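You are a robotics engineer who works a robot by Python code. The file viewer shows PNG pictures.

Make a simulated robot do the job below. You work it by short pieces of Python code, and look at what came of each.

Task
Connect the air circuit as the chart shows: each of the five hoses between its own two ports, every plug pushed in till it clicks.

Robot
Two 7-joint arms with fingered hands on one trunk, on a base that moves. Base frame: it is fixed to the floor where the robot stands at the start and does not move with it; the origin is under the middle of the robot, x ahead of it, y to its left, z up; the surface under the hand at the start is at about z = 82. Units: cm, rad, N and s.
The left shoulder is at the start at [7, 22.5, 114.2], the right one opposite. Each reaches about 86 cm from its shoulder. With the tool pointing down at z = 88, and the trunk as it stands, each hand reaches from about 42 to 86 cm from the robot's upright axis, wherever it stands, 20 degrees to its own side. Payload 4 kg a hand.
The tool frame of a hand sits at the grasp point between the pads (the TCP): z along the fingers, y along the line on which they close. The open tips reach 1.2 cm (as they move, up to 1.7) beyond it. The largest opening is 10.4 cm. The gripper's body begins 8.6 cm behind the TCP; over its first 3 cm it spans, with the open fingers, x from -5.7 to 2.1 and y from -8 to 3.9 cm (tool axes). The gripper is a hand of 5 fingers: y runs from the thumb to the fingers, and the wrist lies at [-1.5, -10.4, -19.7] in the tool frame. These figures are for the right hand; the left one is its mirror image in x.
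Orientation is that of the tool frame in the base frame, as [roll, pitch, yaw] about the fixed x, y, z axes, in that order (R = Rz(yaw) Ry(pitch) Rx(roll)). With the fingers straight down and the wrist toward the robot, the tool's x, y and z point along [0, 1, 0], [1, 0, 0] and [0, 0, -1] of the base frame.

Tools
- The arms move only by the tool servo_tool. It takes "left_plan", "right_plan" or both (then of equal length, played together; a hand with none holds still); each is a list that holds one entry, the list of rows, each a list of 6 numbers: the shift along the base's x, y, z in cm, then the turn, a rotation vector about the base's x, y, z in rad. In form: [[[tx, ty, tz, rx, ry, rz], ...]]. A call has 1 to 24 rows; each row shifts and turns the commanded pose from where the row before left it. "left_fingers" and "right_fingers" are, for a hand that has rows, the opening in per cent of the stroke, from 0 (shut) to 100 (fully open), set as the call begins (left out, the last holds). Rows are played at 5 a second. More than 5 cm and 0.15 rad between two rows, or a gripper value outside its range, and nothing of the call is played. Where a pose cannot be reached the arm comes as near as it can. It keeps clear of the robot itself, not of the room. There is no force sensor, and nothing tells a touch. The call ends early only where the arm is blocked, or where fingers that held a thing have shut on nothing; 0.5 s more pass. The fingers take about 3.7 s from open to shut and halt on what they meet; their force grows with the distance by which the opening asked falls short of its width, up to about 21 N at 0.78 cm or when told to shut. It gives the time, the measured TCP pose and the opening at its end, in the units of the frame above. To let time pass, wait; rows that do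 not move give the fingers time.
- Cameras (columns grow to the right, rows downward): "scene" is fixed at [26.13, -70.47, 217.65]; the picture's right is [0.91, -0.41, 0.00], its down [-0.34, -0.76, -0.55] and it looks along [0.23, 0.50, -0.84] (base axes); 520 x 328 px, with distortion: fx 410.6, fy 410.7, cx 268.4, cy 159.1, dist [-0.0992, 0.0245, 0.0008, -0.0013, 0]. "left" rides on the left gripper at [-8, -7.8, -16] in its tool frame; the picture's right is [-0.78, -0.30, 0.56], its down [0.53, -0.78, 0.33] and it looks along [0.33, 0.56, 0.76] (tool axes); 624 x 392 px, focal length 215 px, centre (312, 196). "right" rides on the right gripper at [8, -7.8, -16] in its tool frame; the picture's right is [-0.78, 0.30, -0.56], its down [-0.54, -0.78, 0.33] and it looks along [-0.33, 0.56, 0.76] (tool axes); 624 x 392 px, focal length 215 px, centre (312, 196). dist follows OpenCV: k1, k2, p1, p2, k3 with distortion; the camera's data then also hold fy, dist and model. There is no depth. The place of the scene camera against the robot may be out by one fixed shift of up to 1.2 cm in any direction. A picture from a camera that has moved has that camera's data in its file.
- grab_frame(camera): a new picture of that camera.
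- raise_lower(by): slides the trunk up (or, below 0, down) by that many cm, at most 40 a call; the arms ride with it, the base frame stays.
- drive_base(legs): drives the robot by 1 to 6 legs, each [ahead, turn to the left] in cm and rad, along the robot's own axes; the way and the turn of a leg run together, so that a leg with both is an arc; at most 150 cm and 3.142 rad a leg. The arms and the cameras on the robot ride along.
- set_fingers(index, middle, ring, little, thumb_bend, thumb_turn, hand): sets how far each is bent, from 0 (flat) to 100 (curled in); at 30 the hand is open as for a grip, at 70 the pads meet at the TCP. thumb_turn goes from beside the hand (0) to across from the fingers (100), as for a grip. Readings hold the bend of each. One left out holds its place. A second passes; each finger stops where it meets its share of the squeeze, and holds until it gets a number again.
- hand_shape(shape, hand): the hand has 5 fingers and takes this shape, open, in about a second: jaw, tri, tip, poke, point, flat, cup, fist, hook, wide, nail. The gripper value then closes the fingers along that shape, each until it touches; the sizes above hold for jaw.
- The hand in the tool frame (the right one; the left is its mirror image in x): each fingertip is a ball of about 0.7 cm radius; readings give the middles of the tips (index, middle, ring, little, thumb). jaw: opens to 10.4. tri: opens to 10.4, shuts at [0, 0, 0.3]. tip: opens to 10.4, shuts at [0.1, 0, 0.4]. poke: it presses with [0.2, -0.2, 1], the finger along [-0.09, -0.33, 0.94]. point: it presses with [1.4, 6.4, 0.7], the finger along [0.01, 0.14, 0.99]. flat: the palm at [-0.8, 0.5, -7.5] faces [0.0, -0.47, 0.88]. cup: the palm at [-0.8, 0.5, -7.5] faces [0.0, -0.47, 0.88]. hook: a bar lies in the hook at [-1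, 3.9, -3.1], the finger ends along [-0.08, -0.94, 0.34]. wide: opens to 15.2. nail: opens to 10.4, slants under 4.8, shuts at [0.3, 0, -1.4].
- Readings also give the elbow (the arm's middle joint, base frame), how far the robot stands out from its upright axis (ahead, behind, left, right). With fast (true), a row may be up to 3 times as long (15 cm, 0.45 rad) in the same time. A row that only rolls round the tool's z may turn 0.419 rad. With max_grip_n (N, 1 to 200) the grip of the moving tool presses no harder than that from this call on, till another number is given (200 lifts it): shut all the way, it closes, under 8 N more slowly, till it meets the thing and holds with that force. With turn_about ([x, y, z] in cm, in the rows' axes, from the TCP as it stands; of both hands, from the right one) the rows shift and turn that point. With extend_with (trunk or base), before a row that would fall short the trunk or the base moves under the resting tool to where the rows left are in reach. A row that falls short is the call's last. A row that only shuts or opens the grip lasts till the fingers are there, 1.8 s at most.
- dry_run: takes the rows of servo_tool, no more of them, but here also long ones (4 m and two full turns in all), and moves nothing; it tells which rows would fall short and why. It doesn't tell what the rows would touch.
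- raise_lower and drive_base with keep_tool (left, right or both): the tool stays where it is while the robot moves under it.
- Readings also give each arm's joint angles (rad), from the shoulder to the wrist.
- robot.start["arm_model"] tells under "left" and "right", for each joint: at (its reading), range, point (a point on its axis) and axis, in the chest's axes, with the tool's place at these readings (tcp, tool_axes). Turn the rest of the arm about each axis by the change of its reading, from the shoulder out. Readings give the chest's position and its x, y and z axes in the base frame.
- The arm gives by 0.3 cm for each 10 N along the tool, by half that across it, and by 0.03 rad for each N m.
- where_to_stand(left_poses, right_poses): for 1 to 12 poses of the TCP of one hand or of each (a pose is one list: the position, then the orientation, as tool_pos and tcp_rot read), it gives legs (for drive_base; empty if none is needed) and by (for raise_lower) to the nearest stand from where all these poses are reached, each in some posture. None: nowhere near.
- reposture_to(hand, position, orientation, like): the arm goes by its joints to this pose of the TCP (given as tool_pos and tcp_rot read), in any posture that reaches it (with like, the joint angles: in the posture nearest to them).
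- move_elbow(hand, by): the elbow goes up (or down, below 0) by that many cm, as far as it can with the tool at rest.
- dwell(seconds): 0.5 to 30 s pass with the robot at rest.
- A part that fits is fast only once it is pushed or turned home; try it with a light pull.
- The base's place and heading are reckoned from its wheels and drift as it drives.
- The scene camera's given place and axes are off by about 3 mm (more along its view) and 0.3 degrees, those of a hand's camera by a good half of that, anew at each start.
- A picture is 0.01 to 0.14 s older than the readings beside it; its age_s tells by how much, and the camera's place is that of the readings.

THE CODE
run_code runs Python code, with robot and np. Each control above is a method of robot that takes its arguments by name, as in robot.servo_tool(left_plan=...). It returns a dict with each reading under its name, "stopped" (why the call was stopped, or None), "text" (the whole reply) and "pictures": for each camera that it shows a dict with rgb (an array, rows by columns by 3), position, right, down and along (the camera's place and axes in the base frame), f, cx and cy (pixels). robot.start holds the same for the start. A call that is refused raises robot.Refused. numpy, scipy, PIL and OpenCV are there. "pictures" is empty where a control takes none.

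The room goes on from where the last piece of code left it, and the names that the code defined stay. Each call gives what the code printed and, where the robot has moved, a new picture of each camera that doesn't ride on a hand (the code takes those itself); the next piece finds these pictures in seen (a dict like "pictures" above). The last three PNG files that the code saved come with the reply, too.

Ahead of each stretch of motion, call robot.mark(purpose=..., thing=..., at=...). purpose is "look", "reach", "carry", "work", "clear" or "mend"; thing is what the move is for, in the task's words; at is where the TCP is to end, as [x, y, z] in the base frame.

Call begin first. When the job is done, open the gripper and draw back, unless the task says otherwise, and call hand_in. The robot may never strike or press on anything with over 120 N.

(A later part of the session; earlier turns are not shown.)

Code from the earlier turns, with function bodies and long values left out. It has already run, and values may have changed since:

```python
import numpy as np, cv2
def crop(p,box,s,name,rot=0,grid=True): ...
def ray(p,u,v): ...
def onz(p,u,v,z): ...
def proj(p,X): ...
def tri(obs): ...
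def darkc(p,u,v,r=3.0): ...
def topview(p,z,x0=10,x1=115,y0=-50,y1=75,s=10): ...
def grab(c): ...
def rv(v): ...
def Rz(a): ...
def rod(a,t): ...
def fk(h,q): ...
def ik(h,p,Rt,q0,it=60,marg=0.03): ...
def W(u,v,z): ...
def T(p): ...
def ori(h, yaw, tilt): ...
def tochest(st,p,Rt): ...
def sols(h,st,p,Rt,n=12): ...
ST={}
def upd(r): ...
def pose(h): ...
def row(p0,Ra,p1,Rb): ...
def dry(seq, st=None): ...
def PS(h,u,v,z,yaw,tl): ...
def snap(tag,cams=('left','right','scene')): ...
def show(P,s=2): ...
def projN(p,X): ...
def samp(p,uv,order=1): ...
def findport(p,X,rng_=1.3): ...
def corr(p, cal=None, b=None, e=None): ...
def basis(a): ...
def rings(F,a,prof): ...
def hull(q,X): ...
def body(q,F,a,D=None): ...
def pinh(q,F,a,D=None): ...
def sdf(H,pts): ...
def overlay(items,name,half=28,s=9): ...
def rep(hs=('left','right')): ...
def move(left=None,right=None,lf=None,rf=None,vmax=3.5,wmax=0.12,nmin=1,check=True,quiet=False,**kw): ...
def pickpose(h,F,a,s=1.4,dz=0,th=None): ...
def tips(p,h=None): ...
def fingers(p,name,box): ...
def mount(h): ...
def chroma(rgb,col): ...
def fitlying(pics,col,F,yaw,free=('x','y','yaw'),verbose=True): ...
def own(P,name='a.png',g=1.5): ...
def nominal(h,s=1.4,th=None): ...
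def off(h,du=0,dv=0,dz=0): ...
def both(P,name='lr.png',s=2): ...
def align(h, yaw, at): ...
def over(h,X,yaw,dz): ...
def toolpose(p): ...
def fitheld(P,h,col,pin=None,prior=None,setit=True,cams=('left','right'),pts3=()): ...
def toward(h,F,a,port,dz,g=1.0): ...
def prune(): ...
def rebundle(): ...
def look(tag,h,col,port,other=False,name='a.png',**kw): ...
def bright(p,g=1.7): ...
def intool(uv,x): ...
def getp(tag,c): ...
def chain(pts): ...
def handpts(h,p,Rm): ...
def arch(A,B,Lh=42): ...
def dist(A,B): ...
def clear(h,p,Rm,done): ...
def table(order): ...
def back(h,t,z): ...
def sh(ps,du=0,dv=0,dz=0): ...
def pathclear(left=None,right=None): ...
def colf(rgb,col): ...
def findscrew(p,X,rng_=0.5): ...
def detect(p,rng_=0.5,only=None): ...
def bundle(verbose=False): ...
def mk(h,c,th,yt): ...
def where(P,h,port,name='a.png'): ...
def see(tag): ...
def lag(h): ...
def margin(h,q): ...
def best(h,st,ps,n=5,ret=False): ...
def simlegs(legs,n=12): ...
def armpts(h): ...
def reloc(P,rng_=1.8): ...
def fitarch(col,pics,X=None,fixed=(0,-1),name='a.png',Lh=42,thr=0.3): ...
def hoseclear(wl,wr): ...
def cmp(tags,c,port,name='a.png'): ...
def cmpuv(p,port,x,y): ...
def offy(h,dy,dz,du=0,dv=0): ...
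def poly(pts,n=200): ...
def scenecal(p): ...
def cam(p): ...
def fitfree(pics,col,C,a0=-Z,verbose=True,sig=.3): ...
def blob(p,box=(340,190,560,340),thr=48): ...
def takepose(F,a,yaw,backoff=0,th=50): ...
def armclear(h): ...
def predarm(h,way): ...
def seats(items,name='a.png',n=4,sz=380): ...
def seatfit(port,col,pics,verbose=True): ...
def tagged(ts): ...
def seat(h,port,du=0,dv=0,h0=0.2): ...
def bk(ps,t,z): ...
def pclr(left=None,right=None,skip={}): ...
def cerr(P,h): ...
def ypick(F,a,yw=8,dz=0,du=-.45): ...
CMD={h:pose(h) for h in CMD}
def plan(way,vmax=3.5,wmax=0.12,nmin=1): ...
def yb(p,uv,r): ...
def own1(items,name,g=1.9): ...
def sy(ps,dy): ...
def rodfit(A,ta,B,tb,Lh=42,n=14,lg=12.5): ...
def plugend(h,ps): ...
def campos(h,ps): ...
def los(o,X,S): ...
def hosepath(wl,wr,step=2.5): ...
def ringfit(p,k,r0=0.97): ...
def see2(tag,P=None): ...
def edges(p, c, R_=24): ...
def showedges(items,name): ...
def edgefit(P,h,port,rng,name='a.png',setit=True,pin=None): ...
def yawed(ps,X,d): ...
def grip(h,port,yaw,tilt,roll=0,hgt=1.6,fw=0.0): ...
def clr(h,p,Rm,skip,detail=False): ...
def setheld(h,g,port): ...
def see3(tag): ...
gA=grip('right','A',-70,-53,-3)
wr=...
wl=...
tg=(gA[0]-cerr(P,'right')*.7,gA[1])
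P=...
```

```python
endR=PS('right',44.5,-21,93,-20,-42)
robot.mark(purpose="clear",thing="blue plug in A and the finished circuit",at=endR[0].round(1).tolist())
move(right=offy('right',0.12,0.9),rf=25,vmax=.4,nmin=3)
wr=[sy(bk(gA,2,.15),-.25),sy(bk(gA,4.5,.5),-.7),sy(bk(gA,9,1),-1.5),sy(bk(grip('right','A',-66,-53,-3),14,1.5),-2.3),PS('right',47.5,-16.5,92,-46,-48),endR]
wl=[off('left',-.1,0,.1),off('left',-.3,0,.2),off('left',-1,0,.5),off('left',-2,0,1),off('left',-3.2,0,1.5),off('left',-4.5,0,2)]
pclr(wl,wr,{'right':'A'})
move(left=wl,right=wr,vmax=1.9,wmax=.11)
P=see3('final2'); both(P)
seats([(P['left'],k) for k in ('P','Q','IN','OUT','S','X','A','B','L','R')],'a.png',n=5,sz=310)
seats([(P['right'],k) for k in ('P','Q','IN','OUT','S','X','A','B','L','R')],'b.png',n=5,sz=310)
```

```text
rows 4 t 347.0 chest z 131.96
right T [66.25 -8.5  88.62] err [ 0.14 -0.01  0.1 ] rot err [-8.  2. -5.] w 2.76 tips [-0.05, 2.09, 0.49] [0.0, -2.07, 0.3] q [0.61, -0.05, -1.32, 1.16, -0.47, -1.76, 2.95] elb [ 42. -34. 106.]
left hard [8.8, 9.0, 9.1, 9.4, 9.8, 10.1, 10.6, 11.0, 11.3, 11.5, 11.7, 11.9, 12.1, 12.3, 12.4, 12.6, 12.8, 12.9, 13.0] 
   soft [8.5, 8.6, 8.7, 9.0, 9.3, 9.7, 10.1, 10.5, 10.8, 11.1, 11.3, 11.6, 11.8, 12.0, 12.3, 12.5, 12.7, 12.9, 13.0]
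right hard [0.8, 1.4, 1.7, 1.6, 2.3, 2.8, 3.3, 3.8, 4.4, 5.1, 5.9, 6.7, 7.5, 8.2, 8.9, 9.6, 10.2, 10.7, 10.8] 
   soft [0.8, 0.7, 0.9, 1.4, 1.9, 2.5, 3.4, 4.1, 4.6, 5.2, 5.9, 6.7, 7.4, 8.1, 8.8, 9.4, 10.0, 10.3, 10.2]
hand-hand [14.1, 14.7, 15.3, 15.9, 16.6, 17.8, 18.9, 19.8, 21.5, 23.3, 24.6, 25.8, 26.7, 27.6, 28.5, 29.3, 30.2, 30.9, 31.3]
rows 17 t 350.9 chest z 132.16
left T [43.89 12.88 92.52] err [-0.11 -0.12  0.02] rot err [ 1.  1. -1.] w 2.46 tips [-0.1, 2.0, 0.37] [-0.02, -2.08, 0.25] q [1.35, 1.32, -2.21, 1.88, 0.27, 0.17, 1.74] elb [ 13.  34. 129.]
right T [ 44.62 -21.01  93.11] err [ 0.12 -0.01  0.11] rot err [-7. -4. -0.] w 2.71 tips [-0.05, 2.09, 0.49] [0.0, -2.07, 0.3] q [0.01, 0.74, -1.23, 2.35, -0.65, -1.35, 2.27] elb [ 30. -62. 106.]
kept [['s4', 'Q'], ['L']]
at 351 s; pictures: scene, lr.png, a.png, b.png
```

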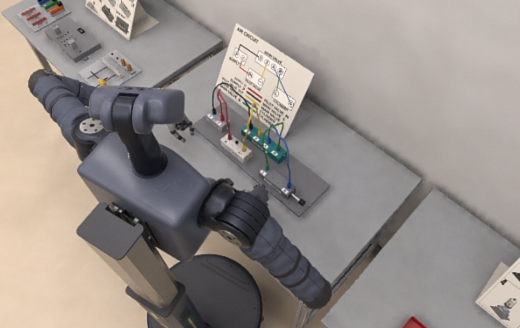

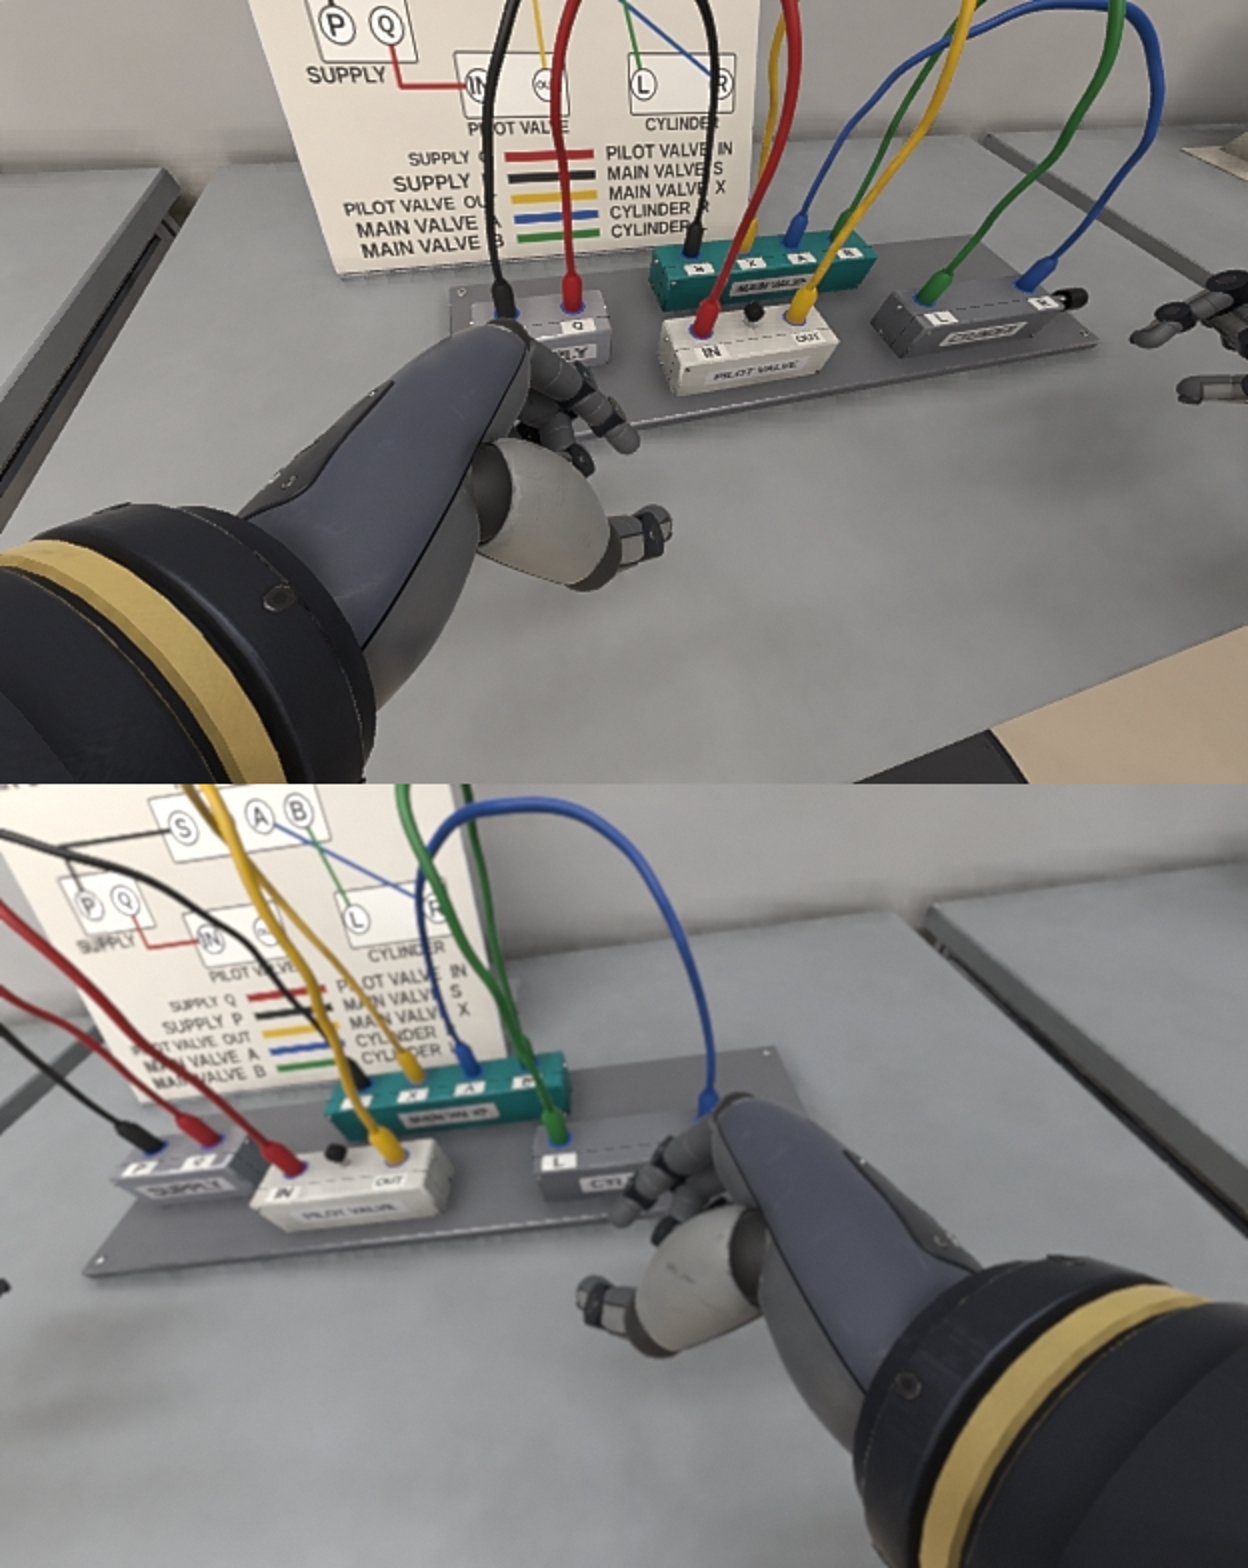

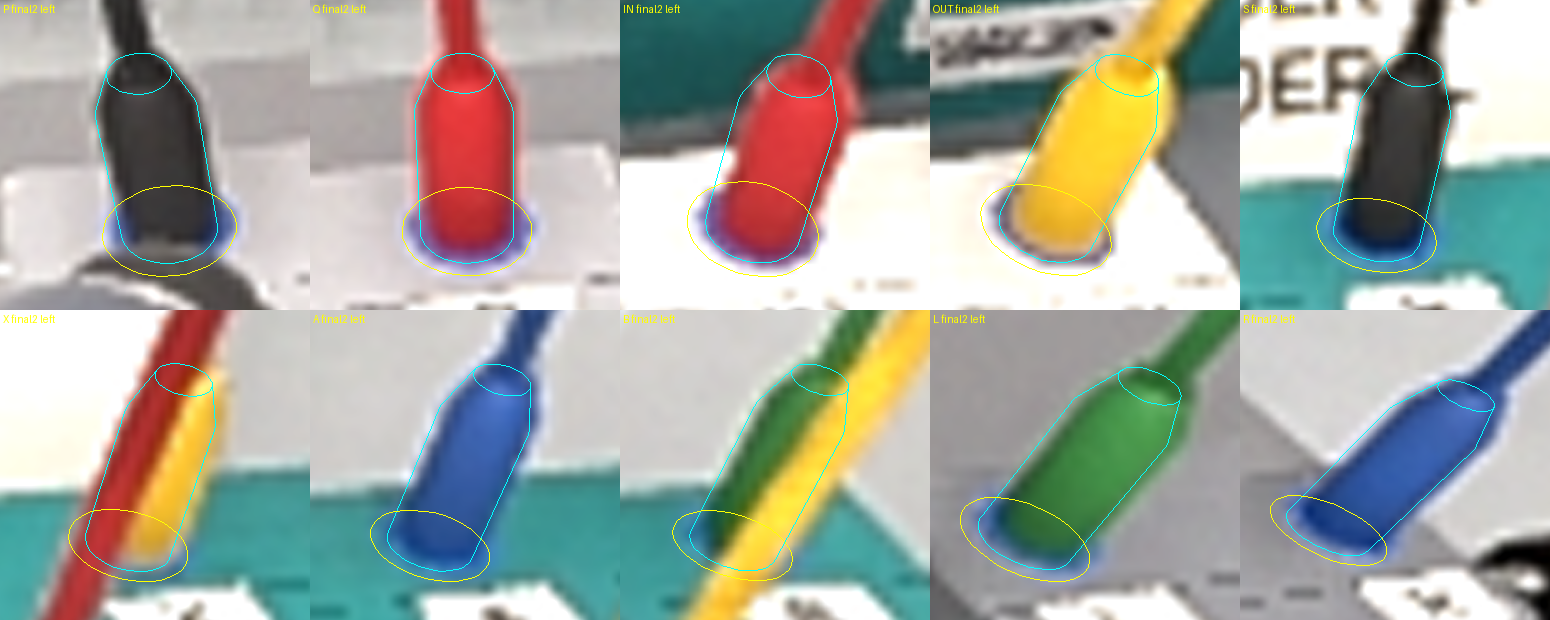

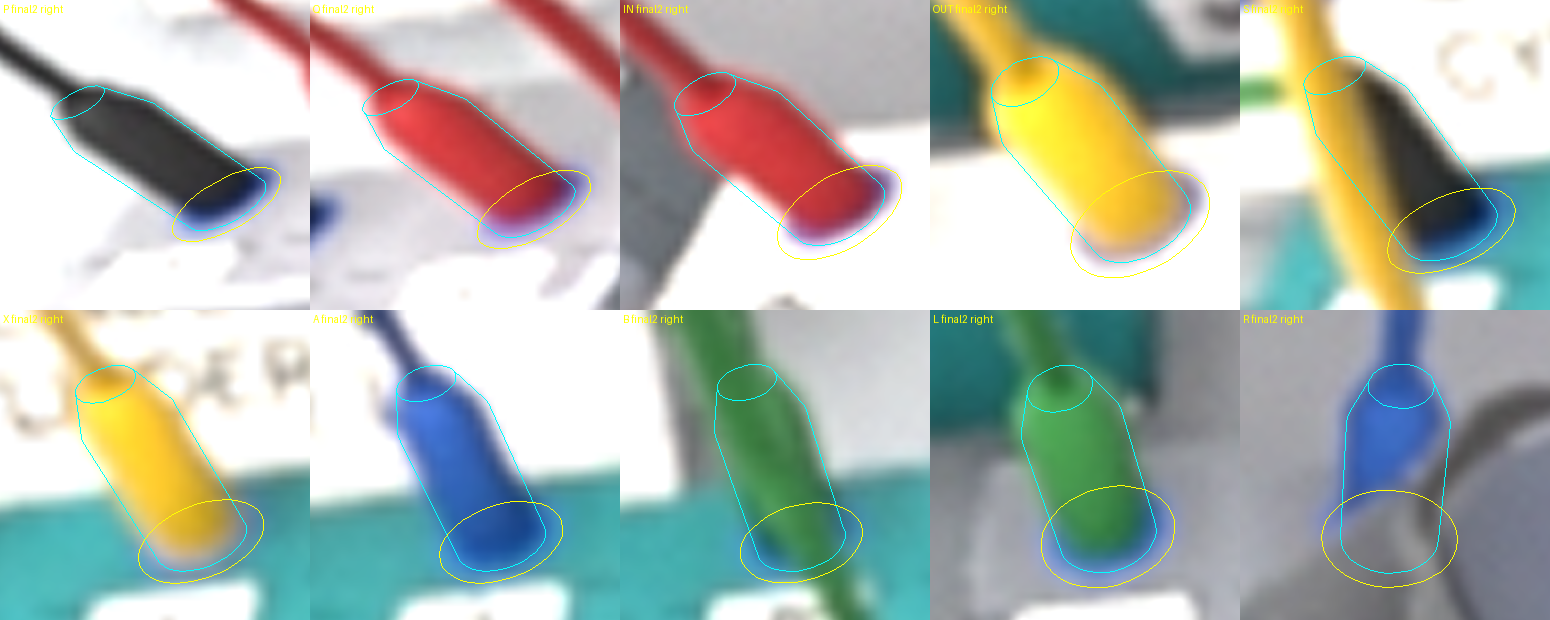

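```python
robot.mark(purpose="clear",thing="air circuit",at=off('right',-2,0,3)[0].round(1).tolist())
move(left=off('left',-3,1,4),right=off('right',-2,0,3),lf=90,rf=90,vmax=.6)
P=snap('end'); both(P); crop(P['scene'],(180,10,340,220),5,'a.png')
```

```text
rows 10 t 353.2 chest z 132.11
left T [41.   14.   96.43] err [-0.    0.   -0.07] rot err [ 1.  1. -1.] w 9.09 tips [-0.01, 5.38, 0.45] [0.04, -5.47, 0.28] q [1.71, 1.48, -2.48, 2.01, -0.28, 0.2, 2.26] elb [  7.  34. 131.]
right T [ 42.62 -20.97  96.08] err [0.12 0.03 0.08] rot err [-7. -4. -2.] w 9.38 tips [0.0, 5.05, 0.53] [-0.03, -5.51, 0.29] q [-0.02, 0.71, -1.25, 2.46, -0.69, -1.44, 2.21] elb [ 30. -61. 106.]
at 353 s; pictures: scene, lr.png, a.png
```

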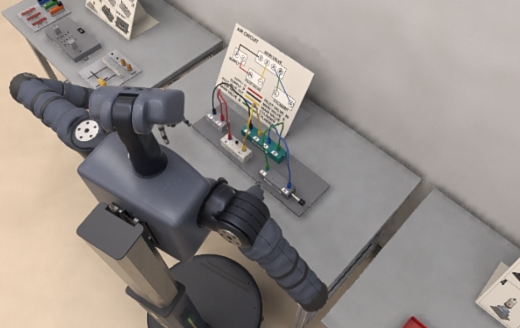

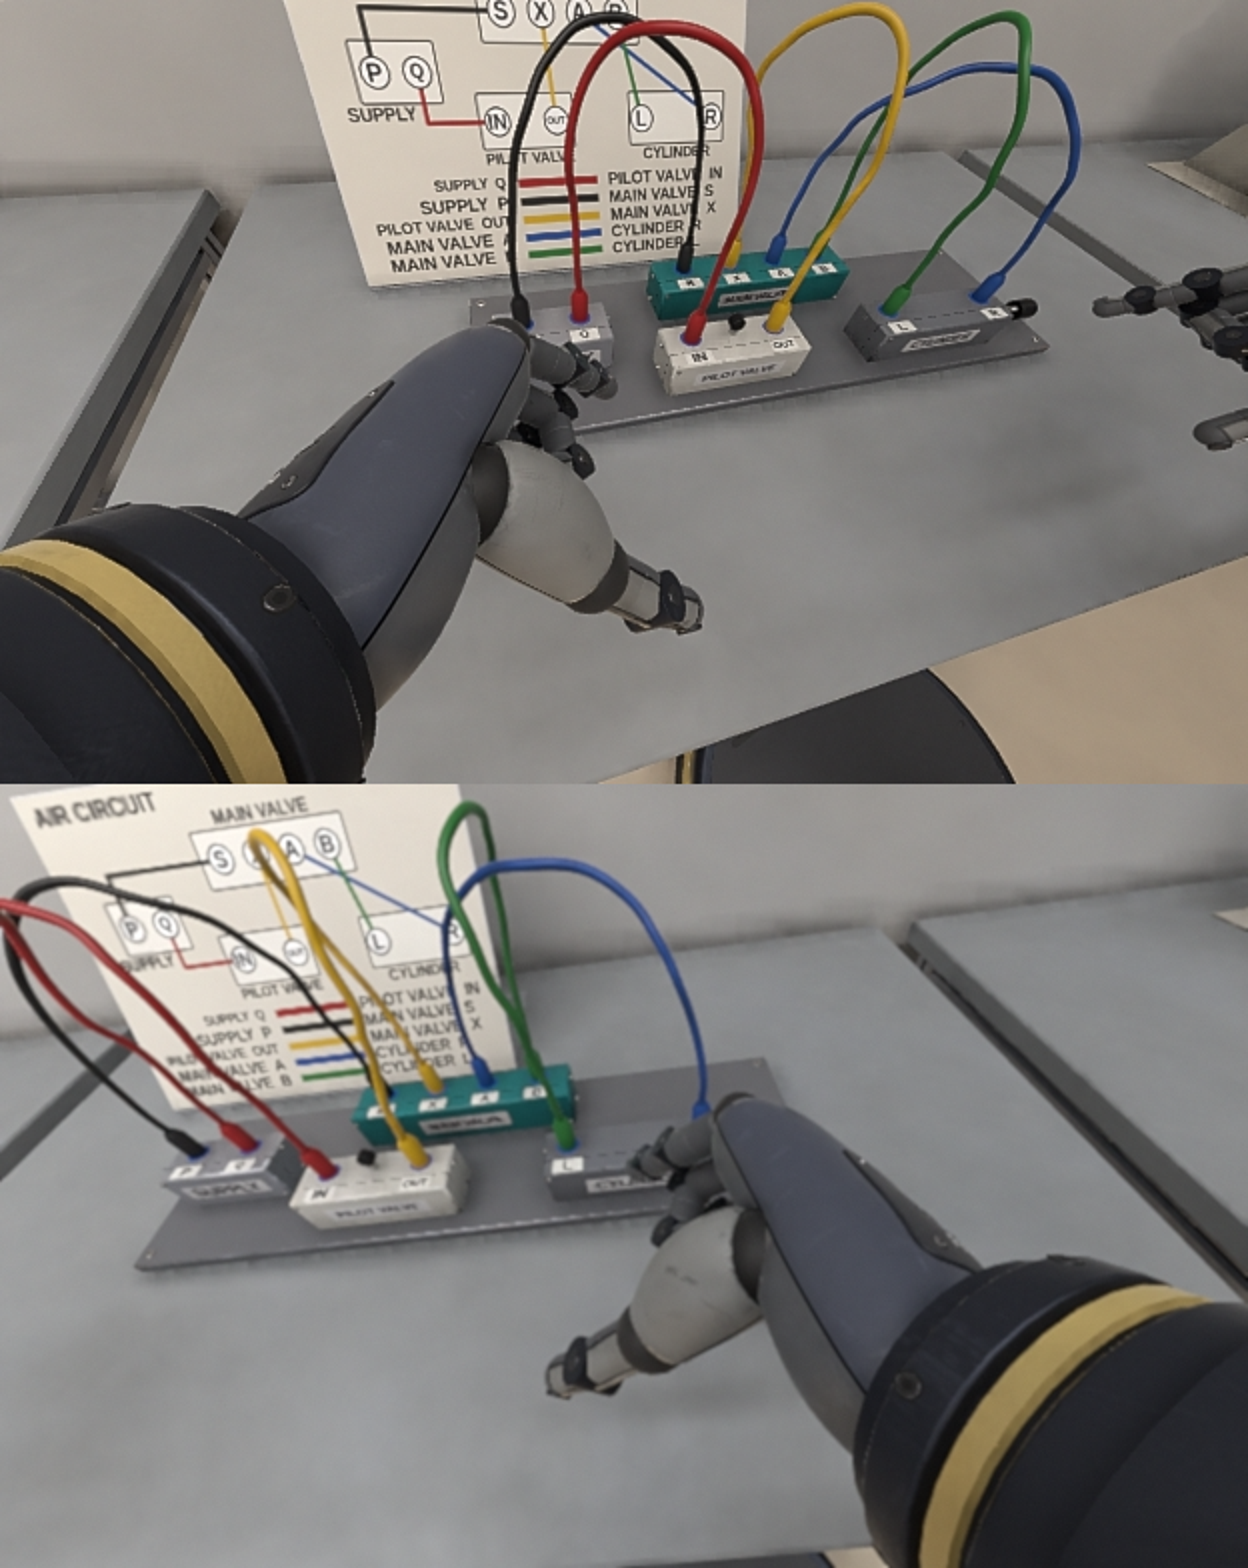

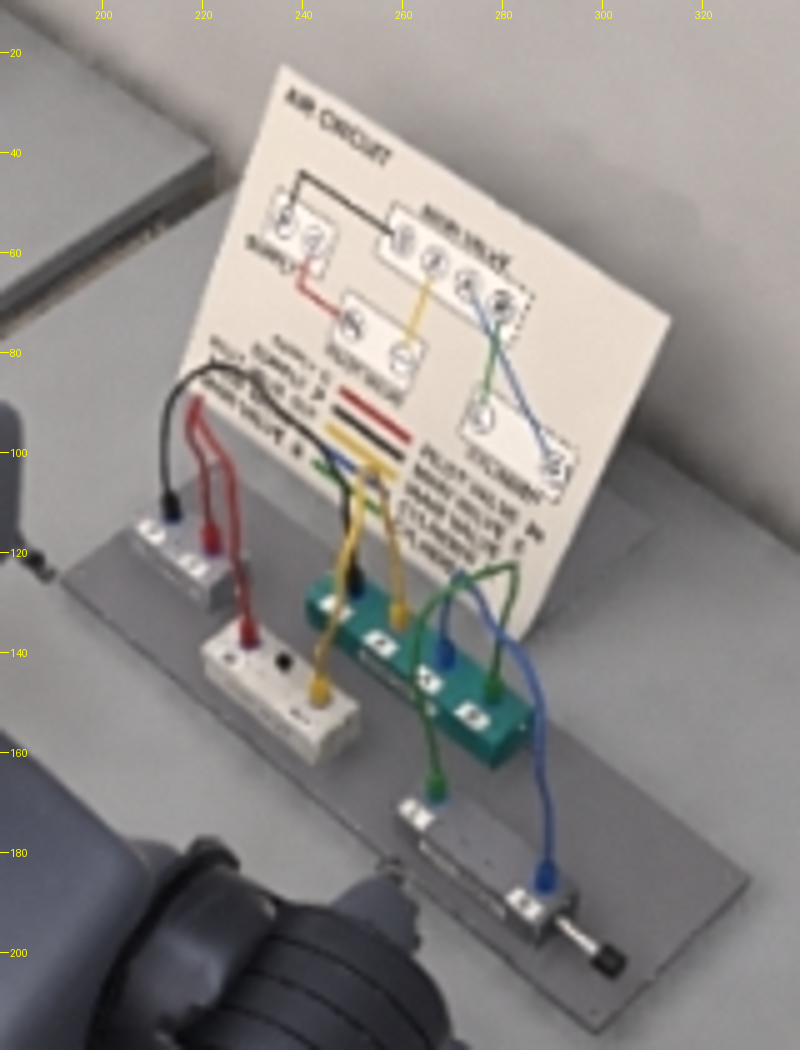

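Request:
hand_in()

```text
Handed in.
```

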